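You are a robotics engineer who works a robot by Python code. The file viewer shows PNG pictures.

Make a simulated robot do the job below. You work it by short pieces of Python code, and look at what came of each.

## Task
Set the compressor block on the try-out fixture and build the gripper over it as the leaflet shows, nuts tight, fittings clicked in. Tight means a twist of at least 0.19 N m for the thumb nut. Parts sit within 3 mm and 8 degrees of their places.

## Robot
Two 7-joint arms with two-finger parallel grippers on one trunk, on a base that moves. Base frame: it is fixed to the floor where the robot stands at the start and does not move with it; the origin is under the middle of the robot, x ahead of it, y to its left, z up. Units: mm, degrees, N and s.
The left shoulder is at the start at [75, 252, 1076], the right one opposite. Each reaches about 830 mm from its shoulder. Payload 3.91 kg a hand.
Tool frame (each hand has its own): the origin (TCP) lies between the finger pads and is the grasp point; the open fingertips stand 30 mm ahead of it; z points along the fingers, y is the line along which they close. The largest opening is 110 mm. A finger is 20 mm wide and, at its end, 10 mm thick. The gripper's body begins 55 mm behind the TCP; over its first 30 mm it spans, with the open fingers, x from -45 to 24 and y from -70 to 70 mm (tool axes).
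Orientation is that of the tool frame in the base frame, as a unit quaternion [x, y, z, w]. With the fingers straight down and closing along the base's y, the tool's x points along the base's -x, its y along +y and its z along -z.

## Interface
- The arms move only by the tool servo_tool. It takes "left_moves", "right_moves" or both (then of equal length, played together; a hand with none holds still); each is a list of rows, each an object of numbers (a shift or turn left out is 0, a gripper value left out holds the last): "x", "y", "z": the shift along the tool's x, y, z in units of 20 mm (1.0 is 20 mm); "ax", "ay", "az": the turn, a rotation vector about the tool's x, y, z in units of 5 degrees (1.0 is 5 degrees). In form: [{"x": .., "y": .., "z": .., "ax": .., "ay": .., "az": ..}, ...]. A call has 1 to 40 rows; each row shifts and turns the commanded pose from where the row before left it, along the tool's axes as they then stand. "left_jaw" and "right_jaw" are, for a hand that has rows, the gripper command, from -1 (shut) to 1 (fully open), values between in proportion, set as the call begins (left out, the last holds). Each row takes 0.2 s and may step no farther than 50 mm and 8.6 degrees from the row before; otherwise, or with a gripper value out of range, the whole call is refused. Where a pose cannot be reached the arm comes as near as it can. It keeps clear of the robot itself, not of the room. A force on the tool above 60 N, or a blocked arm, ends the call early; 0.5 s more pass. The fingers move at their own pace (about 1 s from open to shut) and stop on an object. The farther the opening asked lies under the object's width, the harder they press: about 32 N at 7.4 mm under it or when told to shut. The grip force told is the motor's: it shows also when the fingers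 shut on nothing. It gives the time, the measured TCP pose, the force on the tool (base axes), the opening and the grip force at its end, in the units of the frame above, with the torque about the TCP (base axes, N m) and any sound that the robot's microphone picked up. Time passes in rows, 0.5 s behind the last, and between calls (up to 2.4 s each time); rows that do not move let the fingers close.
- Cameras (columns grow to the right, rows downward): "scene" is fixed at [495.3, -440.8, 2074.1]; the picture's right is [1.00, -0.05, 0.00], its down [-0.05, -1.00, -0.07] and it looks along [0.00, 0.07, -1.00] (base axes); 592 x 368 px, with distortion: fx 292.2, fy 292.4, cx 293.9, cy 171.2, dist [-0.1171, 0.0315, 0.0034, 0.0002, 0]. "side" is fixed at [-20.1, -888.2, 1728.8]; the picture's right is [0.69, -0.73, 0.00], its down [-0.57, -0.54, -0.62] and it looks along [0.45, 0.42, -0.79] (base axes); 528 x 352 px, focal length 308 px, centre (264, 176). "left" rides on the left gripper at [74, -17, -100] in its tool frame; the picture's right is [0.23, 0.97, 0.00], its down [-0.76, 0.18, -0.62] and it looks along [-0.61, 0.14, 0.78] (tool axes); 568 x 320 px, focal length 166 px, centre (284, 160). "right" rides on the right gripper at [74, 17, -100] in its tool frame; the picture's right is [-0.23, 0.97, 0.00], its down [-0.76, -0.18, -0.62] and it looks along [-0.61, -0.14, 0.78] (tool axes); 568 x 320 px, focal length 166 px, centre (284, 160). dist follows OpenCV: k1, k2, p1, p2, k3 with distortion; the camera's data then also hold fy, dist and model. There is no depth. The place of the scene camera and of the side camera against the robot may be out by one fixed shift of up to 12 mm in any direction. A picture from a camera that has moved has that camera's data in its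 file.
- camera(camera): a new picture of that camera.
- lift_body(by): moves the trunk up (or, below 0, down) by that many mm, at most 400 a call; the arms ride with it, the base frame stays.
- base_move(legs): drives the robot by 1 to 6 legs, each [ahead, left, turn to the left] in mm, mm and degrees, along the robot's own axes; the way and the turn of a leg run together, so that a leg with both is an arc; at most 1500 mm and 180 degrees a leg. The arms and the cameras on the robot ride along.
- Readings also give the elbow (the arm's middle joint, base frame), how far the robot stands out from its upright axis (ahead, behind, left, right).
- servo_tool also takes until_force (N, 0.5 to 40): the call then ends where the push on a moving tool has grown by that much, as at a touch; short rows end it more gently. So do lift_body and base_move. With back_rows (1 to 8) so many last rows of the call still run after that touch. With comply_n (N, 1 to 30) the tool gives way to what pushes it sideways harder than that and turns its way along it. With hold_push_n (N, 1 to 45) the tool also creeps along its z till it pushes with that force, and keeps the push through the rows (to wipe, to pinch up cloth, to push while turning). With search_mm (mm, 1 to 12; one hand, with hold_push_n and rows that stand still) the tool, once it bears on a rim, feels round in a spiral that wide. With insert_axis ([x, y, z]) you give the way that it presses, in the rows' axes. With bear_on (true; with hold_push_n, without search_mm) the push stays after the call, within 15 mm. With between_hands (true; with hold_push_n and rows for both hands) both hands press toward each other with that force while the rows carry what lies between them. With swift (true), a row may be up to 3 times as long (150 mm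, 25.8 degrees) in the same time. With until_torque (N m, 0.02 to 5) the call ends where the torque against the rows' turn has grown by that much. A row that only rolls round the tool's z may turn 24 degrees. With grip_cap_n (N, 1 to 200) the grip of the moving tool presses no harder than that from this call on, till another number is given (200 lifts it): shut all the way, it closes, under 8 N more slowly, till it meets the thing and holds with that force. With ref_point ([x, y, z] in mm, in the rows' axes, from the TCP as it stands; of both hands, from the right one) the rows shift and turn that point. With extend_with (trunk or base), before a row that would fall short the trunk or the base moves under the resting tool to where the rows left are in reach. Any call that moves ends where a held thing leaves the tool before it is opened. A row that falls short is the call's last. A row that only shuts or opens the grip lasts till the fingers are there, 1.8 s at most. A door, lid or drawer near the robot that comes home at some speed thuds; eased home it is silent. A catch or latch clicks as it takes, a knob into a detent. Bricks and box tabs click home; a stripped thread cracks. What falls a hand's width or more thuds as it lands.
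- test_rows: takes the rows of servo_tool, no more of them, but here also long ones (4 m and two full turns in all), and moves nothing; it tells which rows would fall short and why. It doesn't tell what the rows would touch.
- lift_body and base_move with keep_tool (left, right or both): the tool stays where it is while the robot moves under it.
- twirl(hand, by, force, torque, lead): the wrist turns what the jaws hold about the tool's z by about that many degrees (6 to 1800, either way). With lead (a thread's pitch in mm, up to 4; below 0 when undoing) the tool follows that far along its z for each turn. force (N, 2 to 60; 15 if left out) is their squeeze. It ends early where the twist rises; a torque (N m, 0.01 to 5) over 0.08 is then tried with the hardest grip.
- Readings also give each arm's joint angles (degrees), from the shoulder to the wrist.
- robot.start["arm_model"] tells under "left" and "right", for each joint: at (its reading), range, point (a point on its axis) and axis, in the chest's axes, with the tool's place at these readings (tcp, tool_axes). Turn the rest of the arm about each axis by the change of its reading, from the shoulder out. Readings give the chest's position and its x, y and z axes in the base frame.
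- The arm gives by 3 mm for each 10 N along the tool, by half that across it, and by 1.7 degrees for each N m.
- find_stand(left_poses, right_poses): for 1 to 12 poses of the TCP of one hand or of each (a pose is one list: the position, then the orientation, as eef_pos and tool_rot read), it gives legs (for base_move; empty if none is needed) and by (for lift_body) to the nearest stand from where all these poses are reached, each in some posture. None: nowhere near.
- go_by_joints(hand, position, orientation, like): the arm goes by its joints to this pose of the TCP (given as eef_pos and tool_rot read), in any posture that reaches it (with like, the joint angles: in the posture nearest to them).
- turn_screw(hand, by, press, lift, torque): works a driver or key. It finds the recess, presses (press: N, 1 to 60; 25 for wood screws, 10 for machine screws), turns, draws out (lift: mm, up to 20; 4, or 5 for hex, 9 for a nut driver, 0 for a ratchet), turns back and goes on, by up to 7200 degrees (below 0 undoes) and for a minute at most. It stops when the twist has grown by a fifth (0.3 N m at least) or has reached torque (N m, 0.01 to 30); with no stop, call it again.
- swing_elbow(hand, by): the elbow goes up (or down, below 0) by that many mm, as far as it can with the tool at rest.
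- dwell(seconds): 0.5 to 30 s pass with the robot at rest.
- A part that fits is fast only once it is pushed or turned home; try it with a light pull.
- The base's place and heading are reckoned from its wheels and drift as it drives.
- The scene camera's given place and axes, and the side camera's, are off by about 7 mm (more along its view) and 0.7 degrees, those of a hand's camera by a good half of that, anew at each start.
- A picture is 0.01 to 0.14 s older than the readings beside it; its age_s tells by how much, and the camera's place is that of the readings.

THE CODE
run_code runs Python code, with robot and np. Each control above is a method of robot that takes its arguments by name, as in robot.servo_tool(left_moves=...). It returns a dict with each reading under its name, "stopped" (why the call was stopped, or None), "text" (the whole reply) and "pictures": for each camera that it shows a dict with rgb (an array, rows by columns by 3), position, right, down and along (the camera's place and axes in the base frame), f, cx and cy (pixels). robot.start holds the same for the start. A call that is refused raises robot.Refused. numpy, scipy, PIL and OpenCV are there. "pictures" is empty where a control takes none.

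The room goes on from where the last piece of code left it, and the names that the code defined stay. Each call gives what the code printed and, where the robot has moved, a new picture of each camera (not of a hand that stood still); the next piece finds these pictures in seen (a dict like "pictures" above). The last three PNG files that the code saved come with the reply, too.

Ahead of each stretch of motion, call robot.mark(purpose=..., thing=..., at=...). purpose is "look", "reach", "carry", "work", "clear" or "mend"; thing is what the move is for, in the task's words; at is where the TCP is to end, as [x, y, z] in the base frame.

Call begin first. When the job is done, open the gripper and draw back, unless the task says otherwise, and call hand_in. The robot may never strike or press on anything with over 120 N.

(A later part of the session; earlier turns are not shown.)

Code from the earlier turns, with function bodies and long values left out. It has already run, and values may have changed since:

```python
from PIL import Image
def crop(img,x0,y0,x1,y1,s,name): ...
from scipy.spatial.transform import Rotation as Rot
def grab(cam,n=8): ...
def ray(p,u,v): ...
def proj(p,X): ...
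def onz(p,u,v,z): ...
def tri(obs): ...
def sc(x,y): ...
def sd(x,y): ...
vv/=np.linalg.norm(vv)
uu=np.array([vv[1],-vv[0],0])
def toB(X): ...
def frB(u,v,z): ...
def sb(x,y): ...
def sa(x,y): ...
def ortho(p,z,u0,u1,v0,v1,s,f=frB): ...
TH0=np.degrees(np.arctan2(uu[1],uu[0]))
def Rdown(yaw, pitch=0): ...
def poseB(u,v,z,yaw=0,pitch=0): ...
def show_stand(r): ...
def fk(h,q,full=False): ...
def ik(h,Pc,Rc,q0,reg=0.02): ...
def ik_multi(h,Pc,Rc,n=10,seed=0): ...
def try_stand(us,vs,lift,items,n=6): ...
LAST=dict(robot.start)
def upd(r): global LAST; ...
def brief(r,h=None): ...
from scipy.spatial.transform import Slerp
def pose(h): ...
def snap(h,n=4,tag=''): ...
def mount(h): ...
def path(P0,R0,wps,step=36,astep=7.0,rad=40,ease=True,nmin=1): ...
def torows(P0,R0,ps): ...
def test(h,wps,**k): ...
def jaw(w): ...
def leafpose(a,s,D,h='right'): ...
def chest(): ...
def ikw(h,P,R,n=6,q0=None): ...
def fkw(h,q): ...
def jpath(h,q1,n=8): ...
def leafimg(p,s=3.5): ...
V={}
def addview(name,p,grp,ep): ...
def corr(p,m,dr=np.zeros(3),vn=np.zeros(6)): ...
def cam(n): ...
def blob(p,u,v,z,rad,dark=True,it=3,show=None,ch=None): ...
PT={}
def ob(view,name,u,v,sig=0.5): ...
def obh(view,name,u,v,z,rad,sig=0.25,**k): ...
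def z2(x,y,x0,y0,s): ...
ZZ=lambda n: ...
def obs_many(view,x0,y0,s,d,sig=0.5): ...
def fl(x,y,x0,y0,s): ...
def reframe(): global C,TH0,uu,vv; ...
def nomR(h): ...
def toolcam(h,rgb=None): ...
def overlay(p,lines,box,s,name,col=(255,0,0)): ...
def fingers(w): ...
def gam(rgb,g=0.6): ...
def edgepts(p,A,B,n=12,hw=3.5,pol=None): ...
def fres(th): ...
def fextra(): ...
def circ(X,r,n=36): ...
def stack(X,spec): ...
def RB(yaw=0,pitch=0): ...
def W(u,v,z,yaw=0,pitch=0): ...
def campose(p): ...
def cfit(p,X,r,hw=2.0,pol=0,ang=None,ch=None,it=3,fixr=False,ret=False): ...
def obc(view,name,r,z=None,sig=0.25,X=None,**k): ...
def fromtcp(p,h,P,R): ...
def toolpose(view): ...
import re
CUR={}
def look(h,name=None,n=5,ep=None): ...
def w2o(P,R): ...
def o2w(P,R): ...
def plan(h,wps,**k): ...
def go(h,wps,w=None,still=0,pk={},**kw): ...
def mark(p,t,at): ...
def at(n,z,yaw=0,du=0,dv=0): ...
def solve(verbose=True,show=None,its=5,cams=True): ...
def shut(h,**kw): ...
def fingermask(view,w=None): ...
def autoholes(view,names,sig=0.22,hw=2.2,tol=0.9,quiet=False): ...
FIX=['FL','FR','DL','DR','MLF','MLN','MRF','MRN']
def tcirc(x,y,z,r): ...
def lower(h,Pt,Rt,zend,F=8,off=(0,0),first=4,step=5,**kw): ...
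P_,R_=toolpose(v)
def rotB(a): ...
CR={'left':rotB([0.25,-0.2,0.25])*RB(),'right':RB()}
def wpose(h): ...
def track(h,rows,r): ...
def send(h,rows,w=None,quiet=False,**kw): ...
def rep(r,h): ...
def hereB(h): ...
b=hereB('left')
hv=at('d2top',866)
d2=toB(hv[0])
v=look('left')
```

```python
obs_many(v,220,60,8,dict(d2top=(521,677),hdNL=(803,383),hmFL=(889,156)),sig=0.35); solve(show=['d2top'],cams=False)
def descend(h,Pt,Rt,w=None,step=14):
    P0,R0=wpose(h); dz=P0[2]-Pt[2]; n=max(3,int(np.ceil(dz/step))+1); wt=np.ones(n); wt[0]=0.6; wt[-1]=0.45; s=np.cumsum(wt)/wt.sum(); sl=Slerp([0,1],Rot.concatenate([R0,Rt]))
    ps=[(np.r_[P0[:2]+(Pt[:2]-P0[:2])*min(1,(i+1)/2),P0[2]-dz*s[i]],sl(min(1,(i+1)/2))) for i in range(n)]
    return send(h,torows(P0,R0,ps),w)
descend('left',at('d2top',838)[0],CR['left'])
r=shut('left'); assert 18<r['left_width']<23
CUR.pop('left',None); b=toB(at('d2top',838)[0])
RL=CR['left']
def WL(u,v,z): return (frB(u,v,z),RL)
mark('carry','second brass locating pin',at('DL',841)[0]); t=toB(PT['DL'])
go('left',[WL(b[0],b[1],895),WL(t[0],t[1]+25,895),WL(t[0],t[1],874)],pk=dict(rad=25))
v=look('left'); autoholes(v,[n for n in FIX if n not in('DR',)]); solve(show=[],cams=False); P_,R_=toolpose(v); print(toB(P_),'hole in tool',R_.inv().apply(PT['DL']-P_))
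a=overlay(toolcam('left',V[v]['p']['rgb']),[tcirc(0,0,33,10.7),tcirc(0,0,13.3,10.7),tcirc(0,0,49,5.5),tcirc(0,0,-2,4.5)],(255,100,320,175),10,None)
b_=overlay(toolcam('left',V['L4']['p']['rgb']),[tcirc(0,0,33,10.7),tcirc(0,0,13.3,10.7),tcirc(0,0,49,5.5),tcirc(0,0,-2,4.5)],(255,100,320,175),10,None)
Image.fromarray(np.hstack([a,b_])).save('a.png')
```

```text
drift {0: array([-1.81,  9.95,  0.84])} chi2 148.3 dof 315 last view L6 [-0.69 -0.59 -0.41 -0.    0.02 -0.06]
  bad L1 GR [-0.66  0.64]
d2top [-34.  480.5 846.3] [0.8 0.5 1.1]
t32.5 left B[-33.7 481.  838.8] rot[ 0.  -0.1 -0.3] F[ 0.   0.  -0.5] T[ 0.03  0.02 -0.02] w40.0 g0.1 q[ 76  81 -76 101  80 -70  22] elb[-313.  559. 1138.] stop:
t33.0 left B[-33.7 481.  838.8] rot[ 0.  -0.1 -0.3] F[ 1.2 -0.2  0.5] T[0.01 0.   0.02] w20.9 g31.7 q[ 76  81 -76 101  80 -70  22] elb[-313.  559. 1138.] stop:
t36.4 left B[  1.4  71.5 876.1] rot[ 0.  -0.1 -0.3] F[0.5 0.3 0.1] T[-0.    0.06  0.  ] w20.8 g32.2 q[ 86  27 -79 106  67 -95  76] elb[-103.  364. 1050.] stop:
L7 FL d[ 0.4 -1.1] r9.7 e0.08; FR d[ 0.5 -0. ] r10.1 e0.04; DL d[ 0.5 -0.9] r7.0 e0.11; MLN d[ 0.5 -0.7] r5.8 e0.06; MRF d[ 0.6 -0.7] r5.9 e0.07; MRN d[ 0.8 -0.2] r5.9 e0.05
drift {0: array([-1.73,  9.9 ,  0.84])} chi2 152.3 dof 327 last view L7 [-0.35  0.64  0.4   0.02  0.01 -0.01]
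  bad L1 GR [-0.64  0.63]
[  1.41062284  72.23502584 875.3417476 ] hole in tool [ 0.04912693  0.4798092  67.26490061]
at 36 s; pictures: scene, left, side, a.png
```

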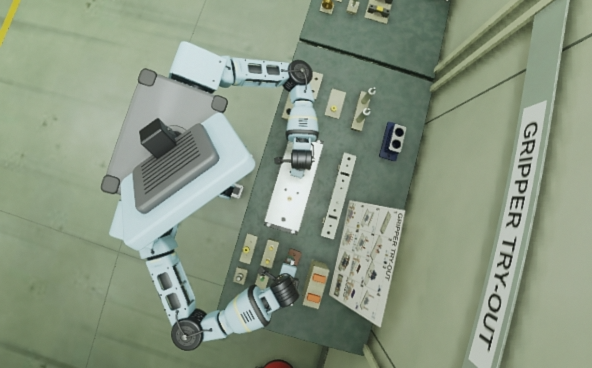

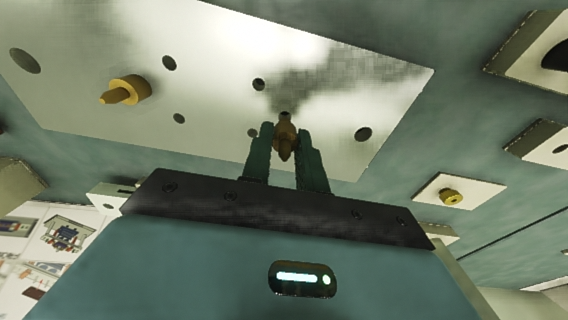

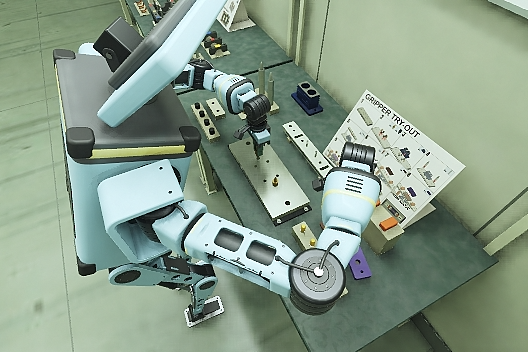

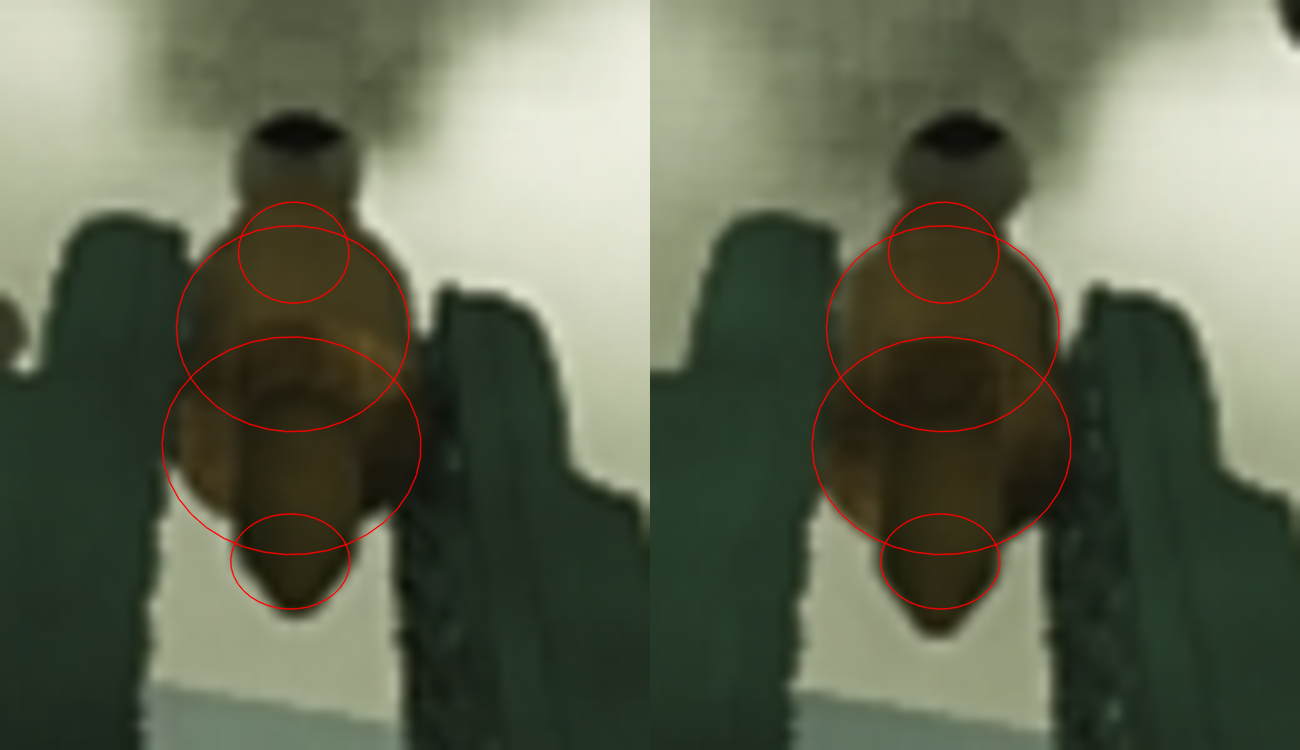

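```python
r=lower('left',PT['DL'],RL,836,F=8,off=(0.4,0.4))
v=look('left'); autoholes(v,['FL','FR','MLN','MRF','MRN'],hw=2.8,quiet=True); solve(show=[],cams=False); b=hereB('left'); print('seat',b)
assert 840<b[2]<845
mark('clear','second brass locating pin',frB(b[0],b[1],900))
send('left',[{}],w=42)
def to_mount(n,b,zc=895):
    m=toB(PT[n]); mark('reach','rubber mount',at(n,838)[0])
    go('left',[WL(b[0],b[1],zc),WL(m[0]+8,m[1]-15,zc),WL(m[0],m[1],868)],pk=dict(rad=28))
    v=look('left')
    for k in MOUNTS:
        px=proj(cam(v),PT[k])[0]
        if 10<px[0]<558 and not fingermask(v)[int(px[1]),int(px[0])]: obc(v,k,11.8,hw=3,pol=0)
    solve(show=[n],cams=False); print(hereB('left')); return v
MOUNTS=['m1','m2','m3','m4']
v=to_mount('m1',b)
overlay(cam(v),stack(PT['m1'],[(804.4,12),(824.4,12)])+stack(PT['m2'],[(804.4,12),(824.4,12)]),(220,60,380,180),8,'a.png')
```

```text
t39.1 left B[  2.   73.6 842.1] rot[-0.1 -0.2 -0.3] F[ 1.4  1.3 -0.3] T[ 0.01 -0.05  0.01] w20.8 g31.5 q[ 83  27 -80 104  64 -92  74] elb[-108.  360. 1033.] stop:stopped in row 10 (left hand): the force on the tool changed by as much as was asked; the 
drift {0: array([-1.66,  9.91,  0.84])} chi2 154.1 dof 335 last view L8 [-0.39 -0.17 -0.3   0.01  0.02 -0.04]
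  bad L1 GR [-0.65  0.63]
seat [  2.52754438  72.18949531 842.30671451]
t39.7 left B[  2.6  71.6 842. ] rot[ 0.  -0.2 -0.3] F[ 0.2 -0.2  0.2] T[ 0.01 -0.01  0.01] w42.0 g0.1 q[ 83  27 -80 104  64 -92  74] elb[-108.  360. 1036.] stop:
t42.4 left B[-107.2  295.1  867.6] rot[-0.1 -0.2 -0.3] F[1.  0.9 0.4] T[ 0.    0.   -0.05] w42.0 g0.1 q[ 74  73 -75 134  67 -82  61] elb[-281.  547. 1111.] stop:
L9 m1 shift [-1.16  1.26] r 11.96 e 0.13
L9 m2 shift [-0.21  1.12] r 11.89 e 0.19
L9 m3 shift [0.47 1.06] r 11.88 e 0.24
L9 m4 shift [0.87 1.75] r 11.92 e 0.3
drift {0: array([-1.71,  9.91,  0.83])} chi2 160.9 dof 343 last view L9 [-0.06 -0.46 -0.08 -0.05  0.01  0.05]
  bad L1 GR [-0.64  0.63]
m1 [-108.4  294.3  824.9] [0.6 0.5 1. ]
[-107.09446272  293.56969254  867.75825549]
at 42 s; pictures: scene, left, side, a.png
```

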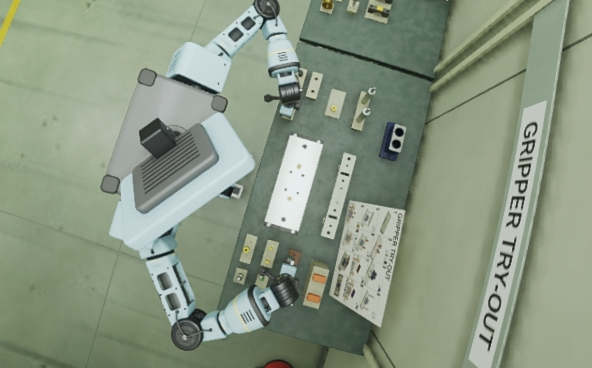

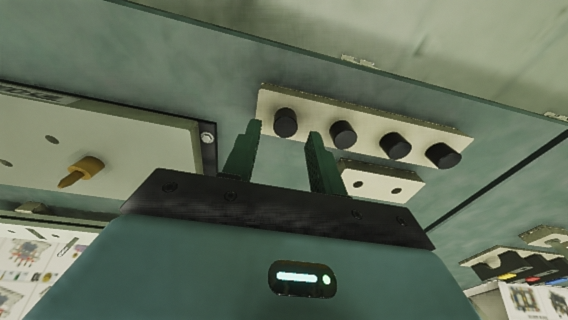

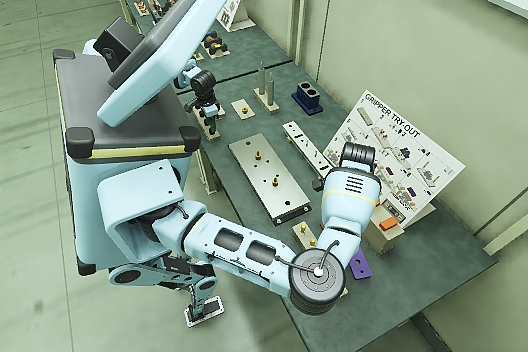

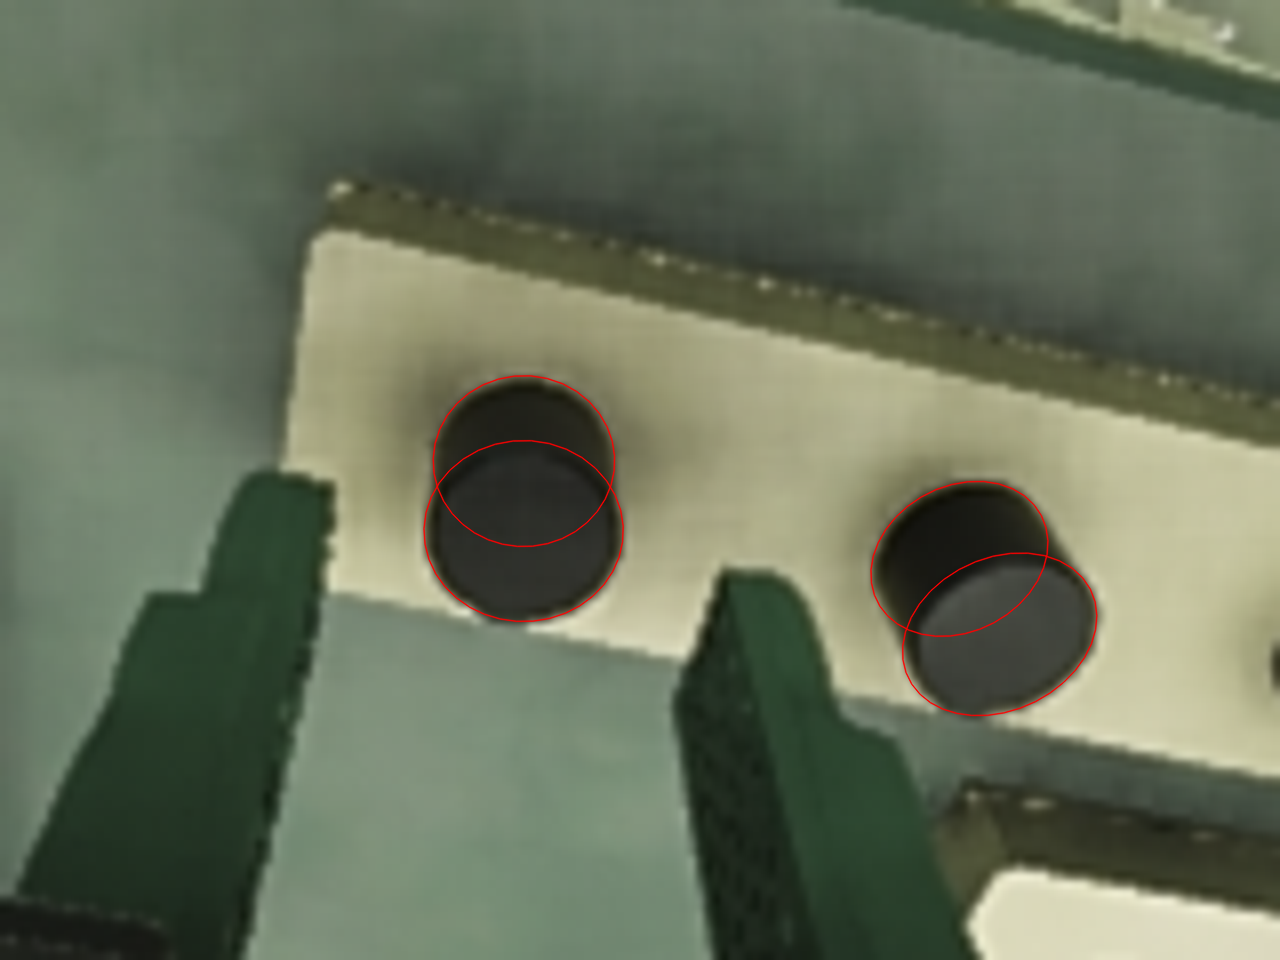

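```python
def carry_mount(n,hole,free):
    descend('left',at(n,838.3)[0],RL)
    r=shut('left'); assert 20<r['left_width']<25.5
    MOUNTS.remove(n); b=toB(at(n,838)[0]); t=toB(PT[hole]); mark('carry','rubber mount',at(hole,842)[0])
    go('left',[WL(b[0],b[1],895),WL(t[0]-25,t[1]+110,918),WL(t[0],t[1]+5,918),WL(t[0],t[1],876)],pk=dict(rad=25))
    v=look('left'); autoholes(v,['FL','FR']+free,hw=2.8); solve(show=[],cams=False); P_,R_=toolpose(v); print(toB(P_),'hole in tool',R_.inv().apply(PT[hole]-P_))
    return v
FREE=['MLF','MLN','MRF','MRN']
v=carry_mount('m1','MRF',FREE)
overlay(toolcam('left',gam(V[v]['p']['rgb'])),[tcirc(0,0,33.7,12),tcirc(0,0,13.7,12),tcirc(0,0,49,4.5)],(245,95,330,175),11,'a.png')
```

```text
t43.6 left B[-109.5  295.5  838.4] rot[ 0.  -0.2 -0.2] F[-0.   1.3 -0.1] T[-0.01 -0.    0.01] w42.0 g0.0 q[ 70  72 -76 131  63 -79  60] elb[-277.  544. 1100.] stop:
t44.1 left B[-109.5  295.5  838.4] rot[ 0.   0.  -0.3] F[-0.2  0.3  0.6] T[ 0.01 -0.04 -0.01] w22.9 g32.7 q[ 70  72 -76 131  63 -79  60] elb[-277.  544. 1100.] stop:
t47.6 left B[ 28.1 -39.9 875.8] rot[-0.1 -0.  -0.3] F[-0.2  0.5 -0.9] T[0.02 0.01 0.02] w22.8 g32.0 q[ 88   7 -80  86  66 -95  76] elb[ -75.  250. 1054.] stop:
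L10 FL d[-1.4  0.5] r10.0 e0.11; FR d[-1.  -0.3] r10.0 e0.04; MLF d[-1.1  0.1] r5.8 e0.07; MLN d[-1.3  0. ] r5.9 e0.06; MRF d[-1.  -0.1] r6.0 e0.14; MRN d[-0.9 -0. ] r5.8 e0.07
drift {0: array([-1.73,  9.96,  0.82])} chi2 165.6 dof 355 last view L10 [ 0.89 -0.16 -0.3  -0.02 -0.03 -0.05]
  bad L1 GR [-0.64  0.63]
[ 28.40155942 -40.65516608 876.17508985] hole in tool [ 0.43793083  1.36666172 67.95961151]
at 48 s; pictures: scene, left, side, a.png
```

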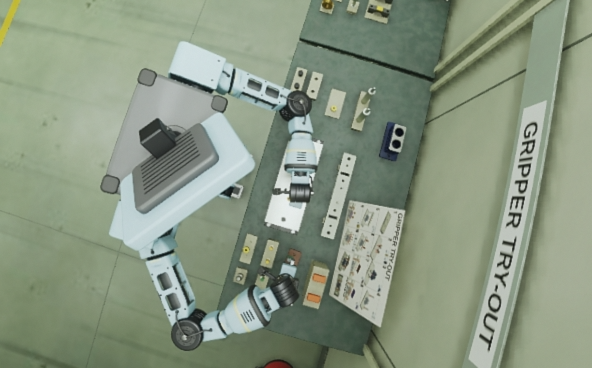

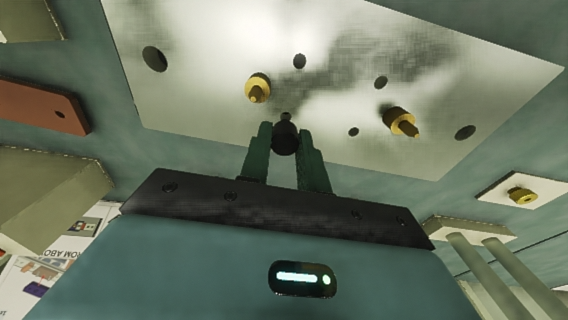

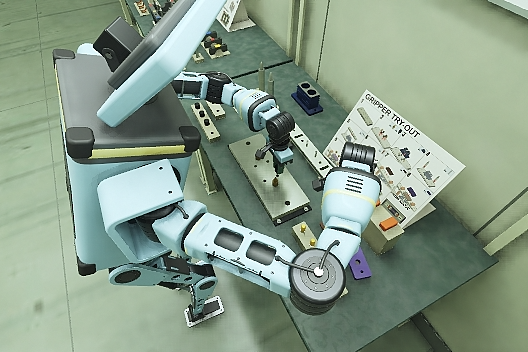

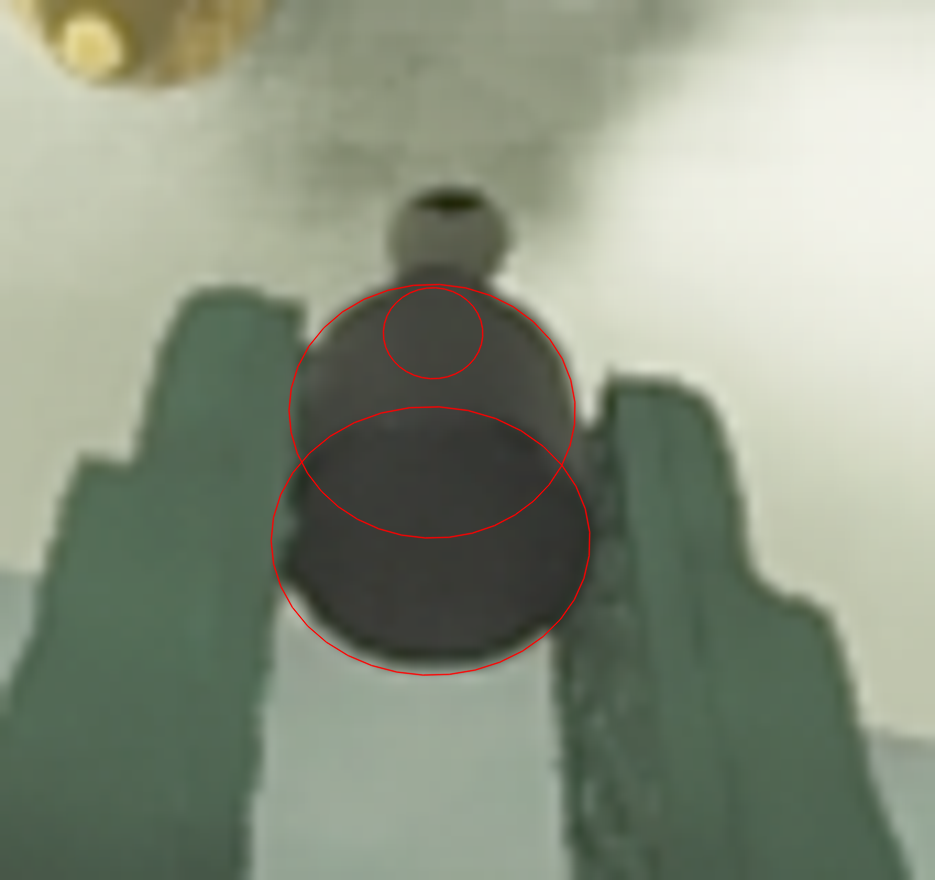

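```python
def seat_mount(hole,off=(0.1,0.3)):
    r=lower('left',PT[hole],RL,836,F=8,off=off); FREE.remove(hole)
    v=look('left'); autoholes(v,['FL','FR']+FREE,hw=3,quiet=True); solve(show=[],cams=False); b=hereB('left'); print('seat',b)
    assert 839.5<b[2]<845 and r['stopped']
    mark('clear','rubber mount',frB(b[0],b[1],895)); send('left',[{}],w=42); return b
b=seat_mount('MRF')
v=to_mount('m2',b,zc=900)
v=carry_mount('m2','MRN',FREE)
overlay(toolcam('left',gam(V[v]['p']['rgb'])),[tcirc(0,0,33.7,12),tcirc(0,0,13.7,12),tcirc(0,0,49,4.5)],(245,95,330,175),8,'a.png')
```

```text
t50.3 left B[ 27.5 -38.  841.3] rot[ 0.   0.  -0.3] F[ 0.8  0.3 -0.6] T[-0.   -0.02 -0.01] w22.8 g32.1 q[ 85   7 -82  84  63 -92  74] elb[ -81.  248. 1039.] stop:stopped in row 10 (left hand): the force on the tool changed by as much as was asked; the 
drift {0: array([-1.73, 10.03,  0.82])} chi2 169.0 dof 365 last view L11 [ 0.51 -0.8  -0.12 -0.04 -0.01  0.04]
  bad L1 GR [-0.65  0.63]
seat [ 28.74811083 -39.63841952 841.9912957 ]
t50.9 left B[ 27.4 -38.  841.3] rot[-0.1 -0.  -0.3] F[-0.1  0.1  0.3] T[0.   0.02 0.  ] w41.7 g0.0 q[ 85   7 -82  84  63 -92  74] elb[ -81.  248. 1039.] stop:
t54.5 left B[-107.2  354.7  867.4] rot[-0.1 -0.  -0.3] F[-0.3 -0.2  0.6] T[-0.01 -0.03  0.  ] w41.7 g0.1 q[ 71  82 -73 130  71 -76  50] elb[-321.  563. 1140.] stop:
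L12 m2 shift [-0.27  1.36] r 11.91 e 0.14
L12 m3 shift [-0.    1.12] r 11.88 e 0.17
L12 m4 shift [0.16 1.3 ] r 11.82 e 0.31
drift {0: array([-1.71, 10.08,  0.81])} chi2 172.4 dof 371 last view L12 [-0.2  -0.86  0.06 -0.04  0.01  0.01]
  bad L1 GR [-0.64  0.63]
m2 [-108.1  356.6  825. ] [0.5 0.3 1. ]
[-106.01242404  353.30265207  867.96022468]
t55.6 left B[-109.2  359.   837.1] rot[ 0.   0.  -0.3] F[ 0.5  0.2 -1.3] T[-0.01  0.02 -0.03] w41.7 g0.0 q[ 68  81 -75 128  67 -72  49] elb[-320.  557. 1130.] stop:
t56.4 left B[-109.9  358.4  836.1] rot[-0.1 -0.  -0.3] F[ 0.5 -0.   0.5] T[-0.02 -0.04  0.  ] w22.8 g32.5 q[ 68  81 -75 128  67 -72  49] elb[-320.  557. 1130.] stop:
t60.1 left B[-25.2 -38.5 879.5] rot[-0.5 -0.1 -0.3] F[ 0.  -0.6 -1.4] T[-0.    0.01  0.02] w22.8 g31.5 q[ 88  10 -83  99  67 -95  86] elb[ -77.  272. 1050.] stop:
L13 FL d[1.2 1. ] r9.8 e0.10; FR d[ 1.  -0.7] r10.0 e0.04; MLN d[1.1 0.4] r5.7 e0.11; MRN d[ 0.9 -0.1] r5.9 e0.09
drift {0: array([-1.68, 10.05,  0.81])} chi2 174.6 dof 379 last view L13 [-0.39  0.24 -0.65  0.    0.03  0.02]
  bad L1 GR [-0.64  0.63]
[-25.69123143 -38.20200416 878.78669868] hole in tool [ 0.21301663 -0.53264255 70.58099606]
at 60 s; pictures: scene, left, side, a.png
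```

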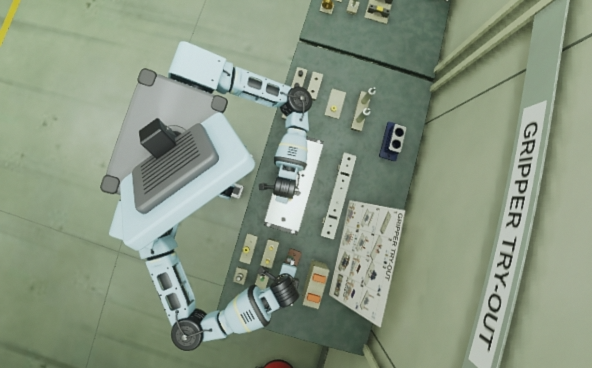

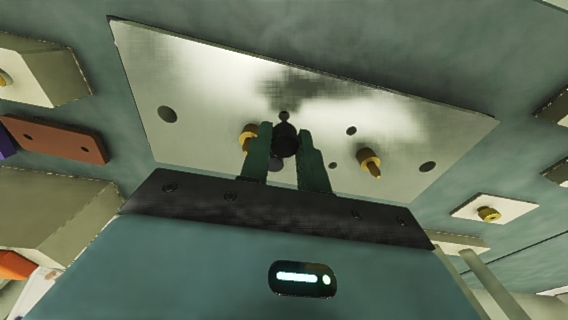

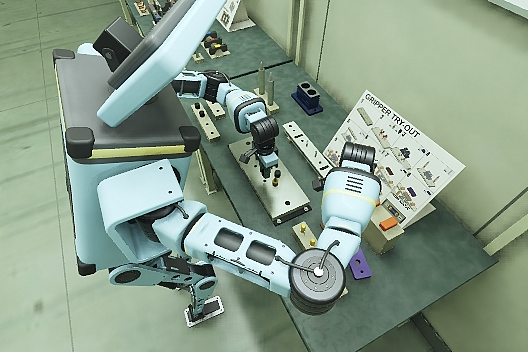

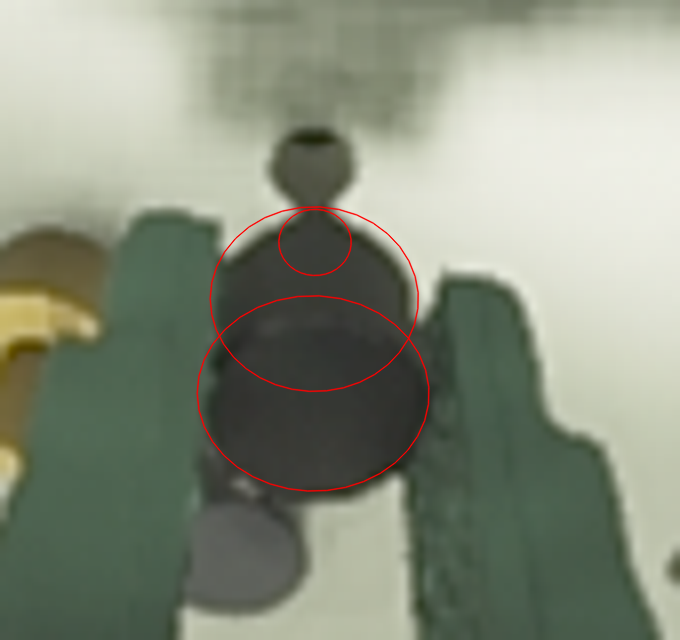

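```python
def seat_mount(hole,off=(0.1,0.3)):
    r=lower('left',PT[hole],RL,834.5,F=8,off=off); FREE.remove(hole)
    v=look('left'); autoholes(v,['FL','FR']+FREE,hw=3,quiet=True); solve(show=[],cams=False); b=hereB('left'); print('seat',b)
    assert 838.5<b[2]<845 and r['stopped']
    mark('clear','rubber mount',frB(b[0],b[1],895)); send('left',[{}],w=42); return b
b=seat_mount('MRN',(-0.6,0.2))
v=to_mount('m3',b,zc=900)
v=carry_mount('m3','MLF',FREE)
overlay(toolcam('left',gam(V[v]['p']['rgb'])),[tcirc(0,0,33.7,12),tcirc(0,0,13.7,12),tcirc(0,0,49,4.5)],(245,95,330,175),8,'a.png')
```

```text
t62.9 left B[-26.6 -38.  841.7] rot[ 0.1  0.  -0.3] F[0.7 2.3 1.1] T[ 0.12 -0.04 -0.02] w22.7 g32.3 q[ 86  10 -86  96  64 -92  84] elb[ -83.  265. 1038.] stop:stopped in row 11 (left hand): the force on the tool changed by as much as was asked; the 
drift {0: array([-1.69, 10.01,  0.81])} chi2 176.1 dof 385 last view L14 [ 0.16  0.44 -0.33  0.03 -0.   -0.03]
  bad L1 GR [-0.64  0.63]
seat [-26.11388777 -39.80095948 840.51817357]
t63.5 left B[-27.6 -40.8 839.6] rot[ 0.1 -0.1 -0.3] F[ 0.2  0.2 -0.3] T[-0.01  0.02  0.  ] w41.8 g0.0 q[ 86  10 -86  96  64 -92  84] elb[ -83.  262. 1035.] stop:
t67.3 left B[-106.7  418.3  867.7] rot[-0.   0.1 -0.4] F[-0.6 -0.  -0.5] T[-0.03 -0.03  0.02] w41.8 g0.1 q[ 76  89 -78 124  76 -70  37] elb[-352.  569. 1167.] stop:
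L15 m3 shift [-0.19  0.46] r 11.81 e 0.12
L15 m4 shift [ 0.02 -0.22] r 11.76 e 0.16
drift {0: array([-1.7 , 10.06,  0.81])} chi2 178.4 dof 389 last view L15 [-0.22 -0.18  0.46 -0.   -0.    0.01]
  bad L1 GR [-0.64  0.63]
m3 [-108.4  418.8  825. ] [0.6 0.3 1. ]
[-105.54147237  418.79461529  868.82139395]
t68.4 left B[-110.3  420.2  838.4] rot[ 0.   0.  -0.4] F[-0.7 -0.8  0. ] T[-0.01  0.02 -0.01] w41.8 g0.2 q[ 72  88 -80 122  72 -66  38] elb[-349.  571. 1158.] stop:
t69.1 left B[-110.4  420.3  838.3] rot[ 0.   0.  -0.4] F[-0.5  1.1 -0.7] T[0.   0.   0.03] w22.8 g31.9 q[ 72  88 -80 122  72 -66  38] elb[-349.  571. 1158.] stop:
t72.8 left B[ 27.5  38.  877.2] rot[ 0.   0.  -0.4] F[ 0.7  0.  -0.5] T[-0.01 -0.01 -0.02] w22.8 g31.9 q[ 89  21 -81  97  69 -93  74] elb[ -82.  328. 1059.] stop:
L16 FL d[-0.6  0.3] r9.7 e0.10; FR d[-1.   1.6] r10.0 e0.04; MLF d[-0.9  0.6] r5.9 e0.11; MLN d[-0.6  0.9] r5.8 e0.08
drift {0: array([-1.71, 10.1 ,  0.81])} chi2 181.8 dof 397 last view L16 [ 0.2  -0.76  0.54 -0.04 -0.02  0.04]
  bad L1 GR [-0.64  0.63]
[ 27.49958483  38.5291056  878.95255841] hole in tool [-0.56621525  2.5331405  70.76370825]
at 73 s; pictures: scene, left, side, a.png
```

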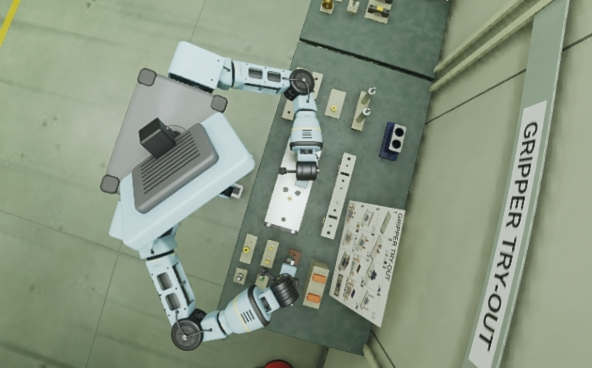

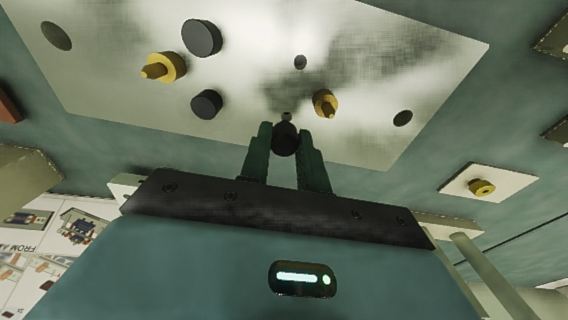

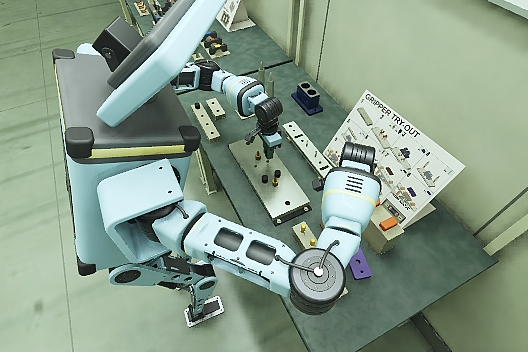

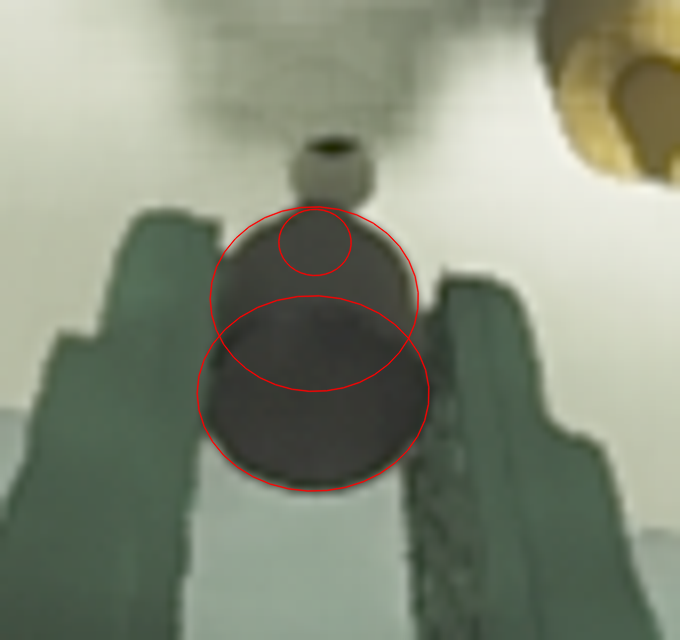

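```python
b=seat_mount('MLF',(-0.4,0.2))
v=to_mount('m4',b,zc=900)
v=carry_mount('m4','MLN',FREE)
overlay(toolcam('left',gam(V[v]['p']['rgb'])),[tcirc(0,0,33.7,12),tcirc(0,0,13.7,12),tcirc(0,0,49,4.5)],(245,95,330,175),8,'a.png')
```

```text
t75.5 left B[ 27.7  42.3 842.1] rot[ 0.   0.  -0.4] F[-0.2 -0.2  0.6] T[-0.01 -0.    0.  ] w22.8 g32.5 q[ 87  21 -83  95  66 -89  72] elb[ -90.  324. 1048.] stop:stopped in row 11 (left hand): the force on the tool changed by as much as was asked; the 
drift {0: array([-1.72, 10.11,  0.8 ])} chi2 183.5 dof 401 last view L17 [ 0.74 -0.4   0.02 -0.01 -0.02 -0.  ]
  bad L1 GR [-0.65  0.64]
seat [ 28.12972465  40.37734588 841.90105838]
t76.1 left B[ 27.6  42.3 842.1] rot[ 0.   0.  -0.4] F[-0.3  0.6  0.2] T[0.02 0.02 0.02] w41.9 g0.1 q[ 87  21 -83  95  66 -89  72] elb[ -87.  328. 1048.] stop:
t79.9 left B[-108.3  480.   866.7] rot[-0.1  0.1 -0.4] F[0.  0.9 0.3] T[ 0.05 -0.05 -0.03] w41.9 g0.0 q[ 75  94 -78 117  81 -67  24] elb[-374.  574. 1184.] stop:
L18 m4 shift [-1.73  0.21] r 11.85 e 0.14
drift {0: array([-1.84, 10.21,  0.81])} chi2 187.1 dof 403 last view L18 [ 0.86 -0.46  0.46 -0.02 -0.04 -0.01]
  bad L1 GR [-0.65  0.64]
m4 [-108.7  481.   824.8] [0.6 0.4 1. ]
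[-106.91299438  479.63179237  867.66402338]
t80.9 left B[-109.2  481.   839. ] rot[ 0.   0.  -0.4] F[ 0.7 -0.1  0.6] T[-0.03 -0.02  0.03] w41.9 g0.1 q[ 72  92 -80 115  78 -63  25] elb[-366.  574. 1171.] stop:
t81.7 left B[-109.2  481.   839. ] rot[ 0.   0.  -0.4] F[-0.1  0.6 -0.2] T[0.02 0.02 0.02] w22.6 g31.4 q[ 72  92 -80 115  78 -63  25] elb[-366.  574. 1171.] stop:
t85.6 left B[-26.2  41.  876.3] rot[ 0.   0.  -0.4] F[ 0.9  0.3 -1.4] T[-0.02  0.03  0.  ] w22.6 g31.8 q[ 87  24 -83 109  68 -94  83] elb[ -92.  344. 1054.] stop:
L19 FL d[ 2.7 -1.1] r9.9 e0.10; FR d[ 2.6 -2. ] r10.1 e0.06; MLN d[ 2.4 -1.3] r5.9 e0.07
drift {0: array([-1.76, 10.15,  0.82])} chi2 199.2 dof 409 last view L19 [-1.42  1.52 -0.28  0.07  0.06  0.03]
  bad L1 GR [-0.64  0.63]
[-27.18401701  40.83913908 876.21250393] hole in tool [-1.36691678  0.2114421  68.03794817]
at 86 s; pictures: scene, left, side, a.png
```

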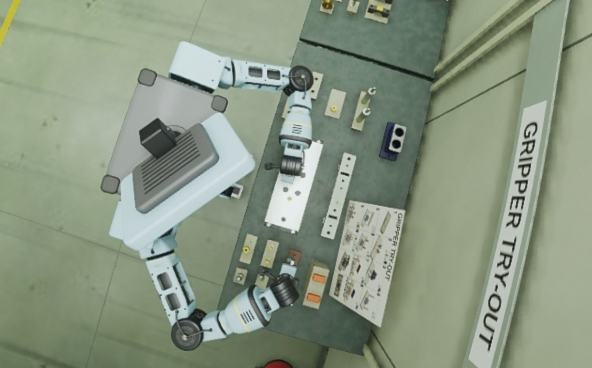

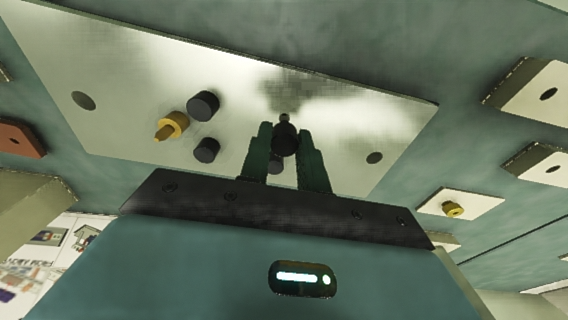

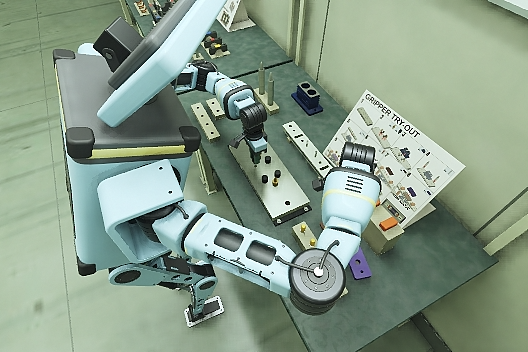

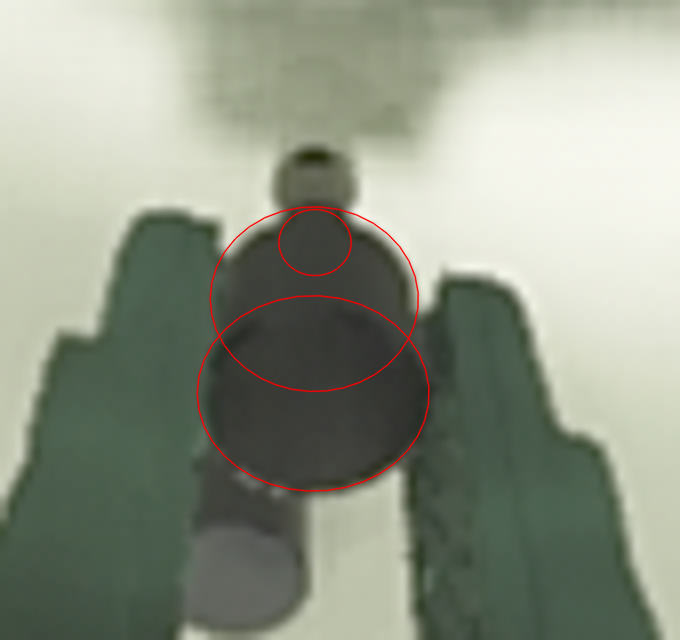

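```python
b=seat_mount('MLN',(-0.5,0.2))
solve(show=['cylL','cylR','bkhR','p1top','p2top','BL','BR','bmNL','bmFL','lfBL','lfTL','lfTR','hnNR'])
def boxl(c,du,dv,z,yaw=0):
    a=np.radians(yaw); eu=np.cos(a)*uu+np.sin(a)*vv; ev=-np.sin(a)*uu+np.cos(a)*vv; c=np.array([c[0],c[1],z])
    return [c+su*du/2*eu+sv*dv/2*ev for su,sv in[(1,1),(1,-1),(-1,-1),(-1,1),(1,1)]]
cb=(PT['cylL']+PT['cylR'])/2; print(toB(cb))
L_=[boxl(cb,52,110,cb[2]),boxl(cb,80,170,790),circ(PT['cylL'],20),circ(PT['cylR'],20),circ(PT['bkhR'],5)]
overlay(cam('R2'),L_,(430,35,560,115),10,'a.png')
a=overlay(cam('scene'),L_,(370,112,415,168),12,None); b_=overlay(cam('side'),L_,(283,70,331,126),12,None); Image.fromarray(np.hstack([a,b_])).save('b.png')
```

```text
t88.2 left B[-26.   41.  841.9] rot[ 0.   0.  -0.4] F[ 0.1  0.  -0.1] T[-0.    0.01  0.  ] w22.6 g31.9 q[ 84  23 -84 106  64 -92  81] elb[ -99.  341. 1037.] stop:stopped in row 10 (left hand): the force on the tool changed by as much as was asked; the 
drift {0: array([-1.73, 10.18,  0.82])} chi2 200.9 dof 413 last view L20 [-0.55 -0.45  0.1  -0.02  0.02 -0.05]
  bad L1 GR [-0.65  0.63]
seat [-25.70109648  40.99070425 841.65468471]
t88.8 left B[-26.   41.  841.8] rot[ 0.   0.  -0.4] F[0.1 0.  0.1] T[-0.01  0.01  0.  ] w41.8 g0.0 q[ 84  23 -84 106  64 -91  81] elb[-101.  342. 1036.] stop:
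left [ 0.83  1.64 -1.35  0.03 -0.32 -0.05] +- [0.2  0.45 0.83 0.11 0.06 0.04]
right [-1.16  1.98  2.51 -0.1   0.26  0.35] +- [0.26 0.45 0.81 0.11 0.09 0.06]
drift {0: array([-1.73, 10.18,  0.82])} chi2 200.9 dof 413 last view L20 [-0.55 -0.45  0.1  -0.02  0.02 -0.05]
  bad L1 GR [-0.65  0.63]
BL [200.7 165.9 820.3] [1.1 0.7 1. ]
BR [ 201.2 -164.5  820.4] [0.8 0.8 1. ]
bkhR [377.  238.7 788.2] [3.6 2.9 3. ]
bmFL [228.5 185.2 820.4] [1.5 1.  1. ]
bmNL [173.1 185.3 820.4] [2.3 1.4 1. ]
cylL [375.4 333.7 859.4] [2.  1.9 1.9]
cylR [375.6 280.1 859.4] [2.1 1.7 1.9]
hnNR [ 47.2 335.2 784.9] [1.  0.9 1.4]
lfBL [259.4  -3.7 784.4] [1.1 0.9 1.8]
lfTL [ 411.7    5.1 1042. ] [3.  1.7 3.6]
lfTR [ 437.2 -416.8 1041.5] [1.7 1.6 1.8]
p1top [202.9 350.4 971.7] [1.5 1.1 1.2]
p2top [201.9 440.7 971.7] [1.5 1.  1.2]
[375.52123335 306.89060039 859.43160856]
at 89 s; pictures: scene, left, side, a.png, b.png
```

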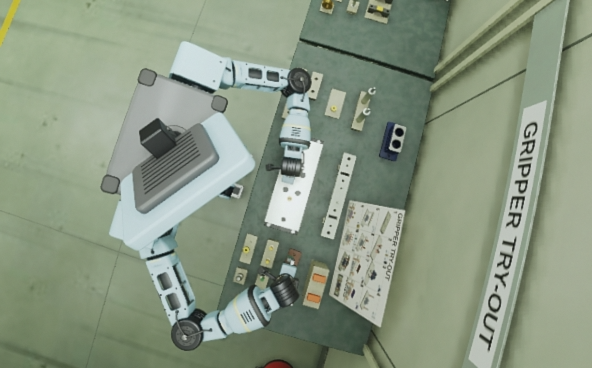

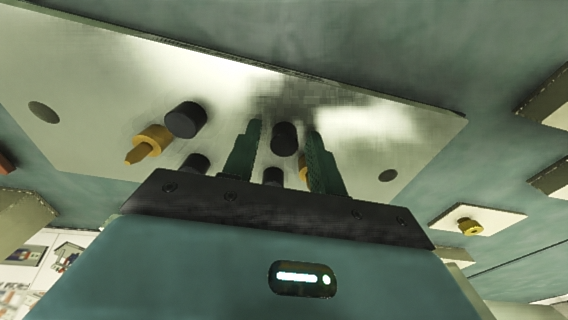

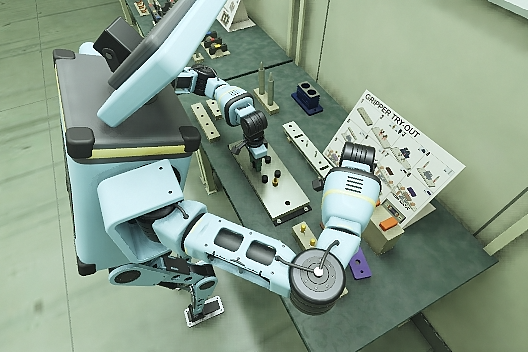

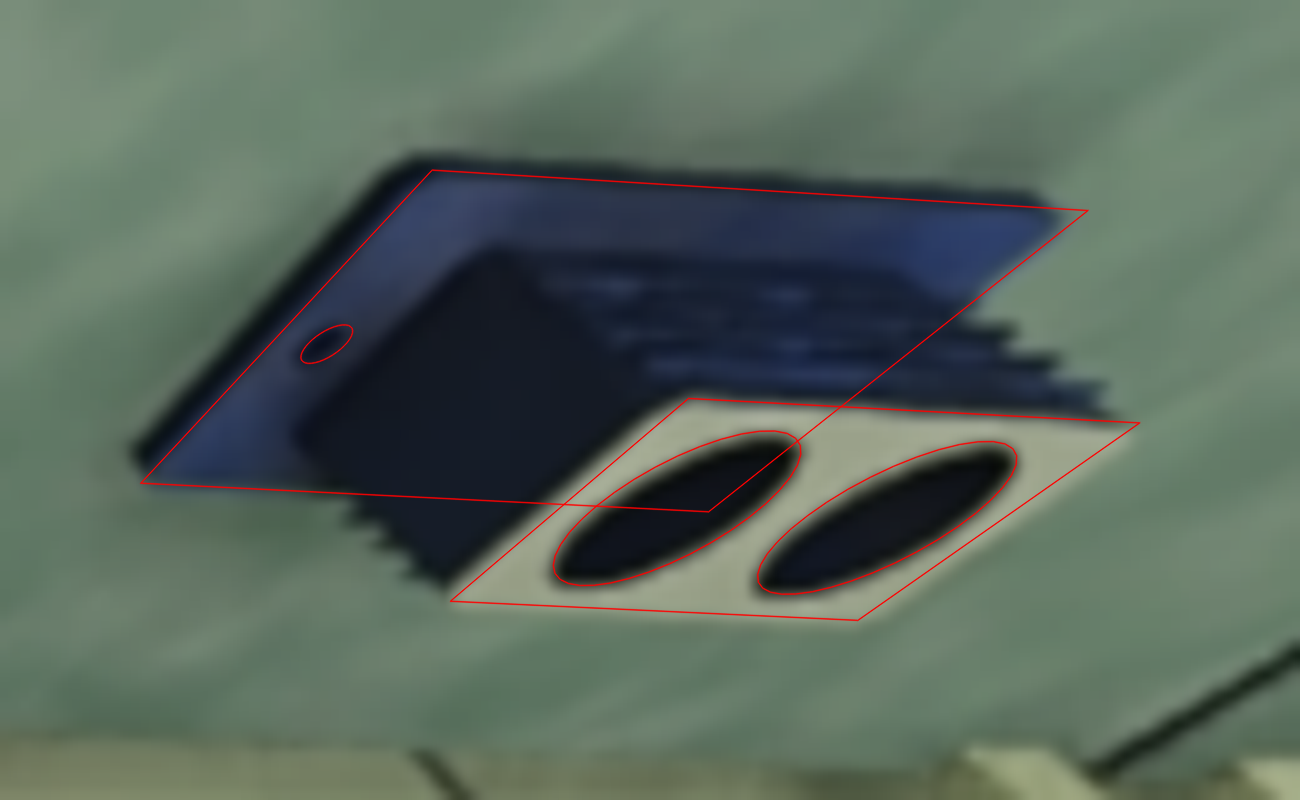

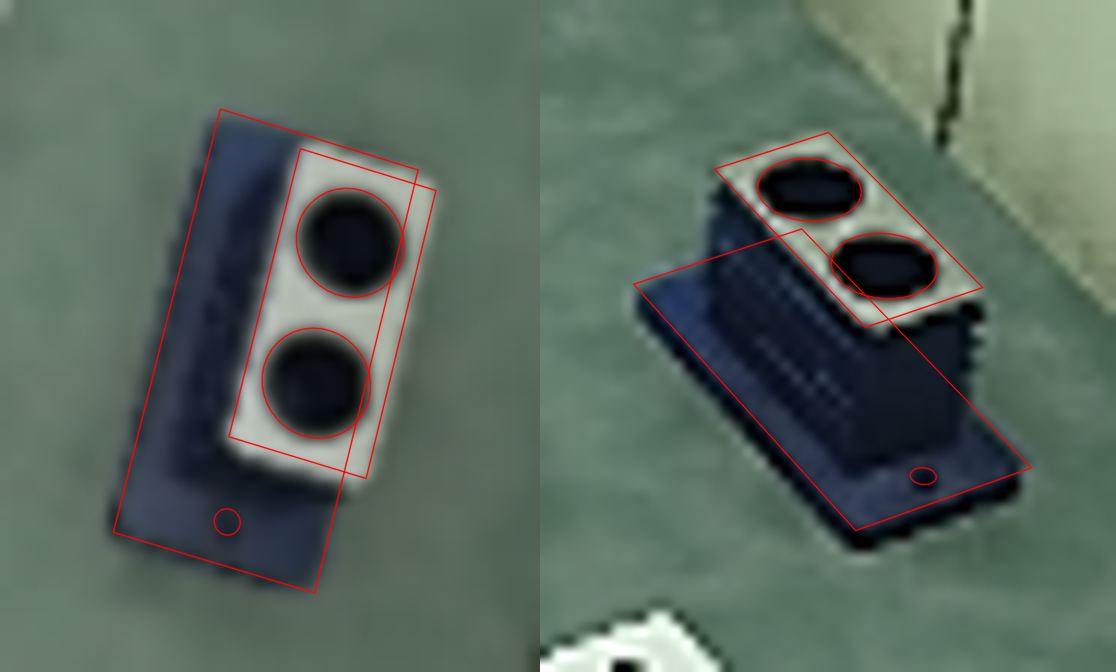

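```python
base=np.array(LAST['robot x, y, heading']); print('base',toB(np.r_[base[:2],0]),base[2]-TH0)
cs=cam('side'); cc=cam('scene')
def ony(p,u,v,y): o,d=ray(p,u,v); return o+d*(y-o[1])/d[1]
print('start: hip',ony(cs,75,262,-130).round(),'knee',ony(cs,168,268,-130).round(),'toe',onz(cs,182,280,0).round(),onz(cc,232,152,0).round())
print('bench front edge',toB(onz(cam('L9'),200,25,779)),toB(onz(cam('L9'),450,93,779)))
cur=dict(cs); cur['rgb']=seen['side']['rgb']; crop(cur['rgb'],40,110,300,352,4,'a.png')
def reach_at(du,items,n=4):
    for h,(u,v,z,yaw,pitch) in items:
        q,e=ikw(h,*W(u-du,v,z,yaw,pitch),n=n); el=toB(fkw(h,q)[2][3])+[du,0,0]; print(h,(u,v,z,yaw,pitch),q.round(),round(e,1),'elbow',el.round())
for du in (145,160,175): print(du); reach_at(du,[('left',(375.5,307,858,-90,0))])
print('70'); reach_at(70,[('left',x) for x in [(0,0,905,-90,0),(202,441,935,0,0),(0,-165,1000,0,0),(0,165,1000,0,0),(201,0,835,-90,0),(0,0,1020,-90,0),(76,368,830,0,0),(0,31,1000,-90,0)]]+[('right',x) for x in [(200,-420,920,0,0),(200,-420,1060,0,0),(0,97,1100,0,0),(100,-450,815,90,0),(-107,-333,825,0,0),(-97,-448,845,0,0),(0,134,1000,90,0),(0,-134,1000,90,0)]])
```

```text
base [-432.45209314  -14.08020216    0.        ] -0.06930833785187929
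start: hip [-181. -130.  706.] knee [  57. -130.  214.] toe [  83. -137.    0.] [  90. -103.    0.]
bench front edge [-166.1734481  203.2151433  779.       ] [-166.34632309  468.10827431  779.        ]
145
left (375.5, 307, 858, -90, 0) [ 96.  22. -78.  33.  77. -81. -79.] 0.0 elbow [  73.  334. 1102.]
160
left (375.5, 307, 858, -90, 0) [ 96.  27. -82.  44.  80. -81. -74.] 0.0 elbow [  77.  363. 1103.]
175
left (375.5, 307, 858, -90, 0) [ 96.  32. -84.  52.  81. -80. -70.] 0.0 elbow [  82.  385. 1104.]
70
left (0, 0, 905, -90, 0) [ 108.   17. -102.  114.   81.  -80.    8.] 0.0 elbow [  14.  303. 1153.]
left (202, 441, 935, 0, 0) [104.  55. -87.  71.  87. -85.  15.] 0.0 elbow [-101.  493. 1153.]
left (0, -165, 1000, 0, 0) [118. -11. -94.  87.  96. -85.  97.] 0.0 elbow [   8.  143. 1215.]
left (0, 165, 1000, 0, 0) [119.  48. -96. 131.  93. -86.  82.] 0.0 elbow [ -70.  465. 1208.]
left (201, 0, 835, -90, 0) [ 95.   5. -91.  60.  77. -80. -34.] 0.0 elbow [   8.  234. 1086.]
left (0, 0, 1020, -90, 0) [123.  17. -96. 116.  98. -83.   7.] 0.0 elbow [   9.  307. 1241.]
left (76, 368, 830, 0, 0) [ 81.  67. -80. 104.  74. -76.  39.] 0.0 elbow [-173.  530. 1105.]
left (0, 31, 1000, -90, 0) [121.  23. -97. 120.  95. -83.   6.] 0.0 elbow [   3.  338. 1226.]
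right (200, -420, 920, 0, 0) [103.  54. -88.  78.  86. -84.  24.] 0.0 elbow [ -90. -518. 1147.]
right (200, -420, 1060, 0, 0) [123.  54. -95.  78.  95. -95.  24.] 0.0 elbow [ -91. -518. 1220.]
right (0, 97, 1100, 0, 0) [131.  -4. -90.  91. 109. -88.  95.] 0.0 elbow [   1. -212. 1289.]
right (100, -450, 815, 90, 0) [ 79.  66. -77.  94.  76. -73. -62.] 0.0 elbow [-172. -561. 1099.]
right (-107, -333, 825, 0, 0) [ 54.  79. -70. 141.  54. -76.  65.] 0.0 elbow [-251. -589. 1108.]
right (-97, -448, 845, 0, 0) [ 26. 100. -43. 132.  69. -54.  45.] 0.0 elbow [-290. -600. 1222.]
right (0, 134, 1000, 90, 0) [118. -11. -94.  86.  96. -85.   7.] 0.0 elbow [   9. -174. 1214.]
right (0, -134, 1000, 90, 0) [120.  36. -97. 127.  94. -84.   1.] 0.0 elbow [ -26. -440. 1219.]
at 89 s; pictures: a.png
```

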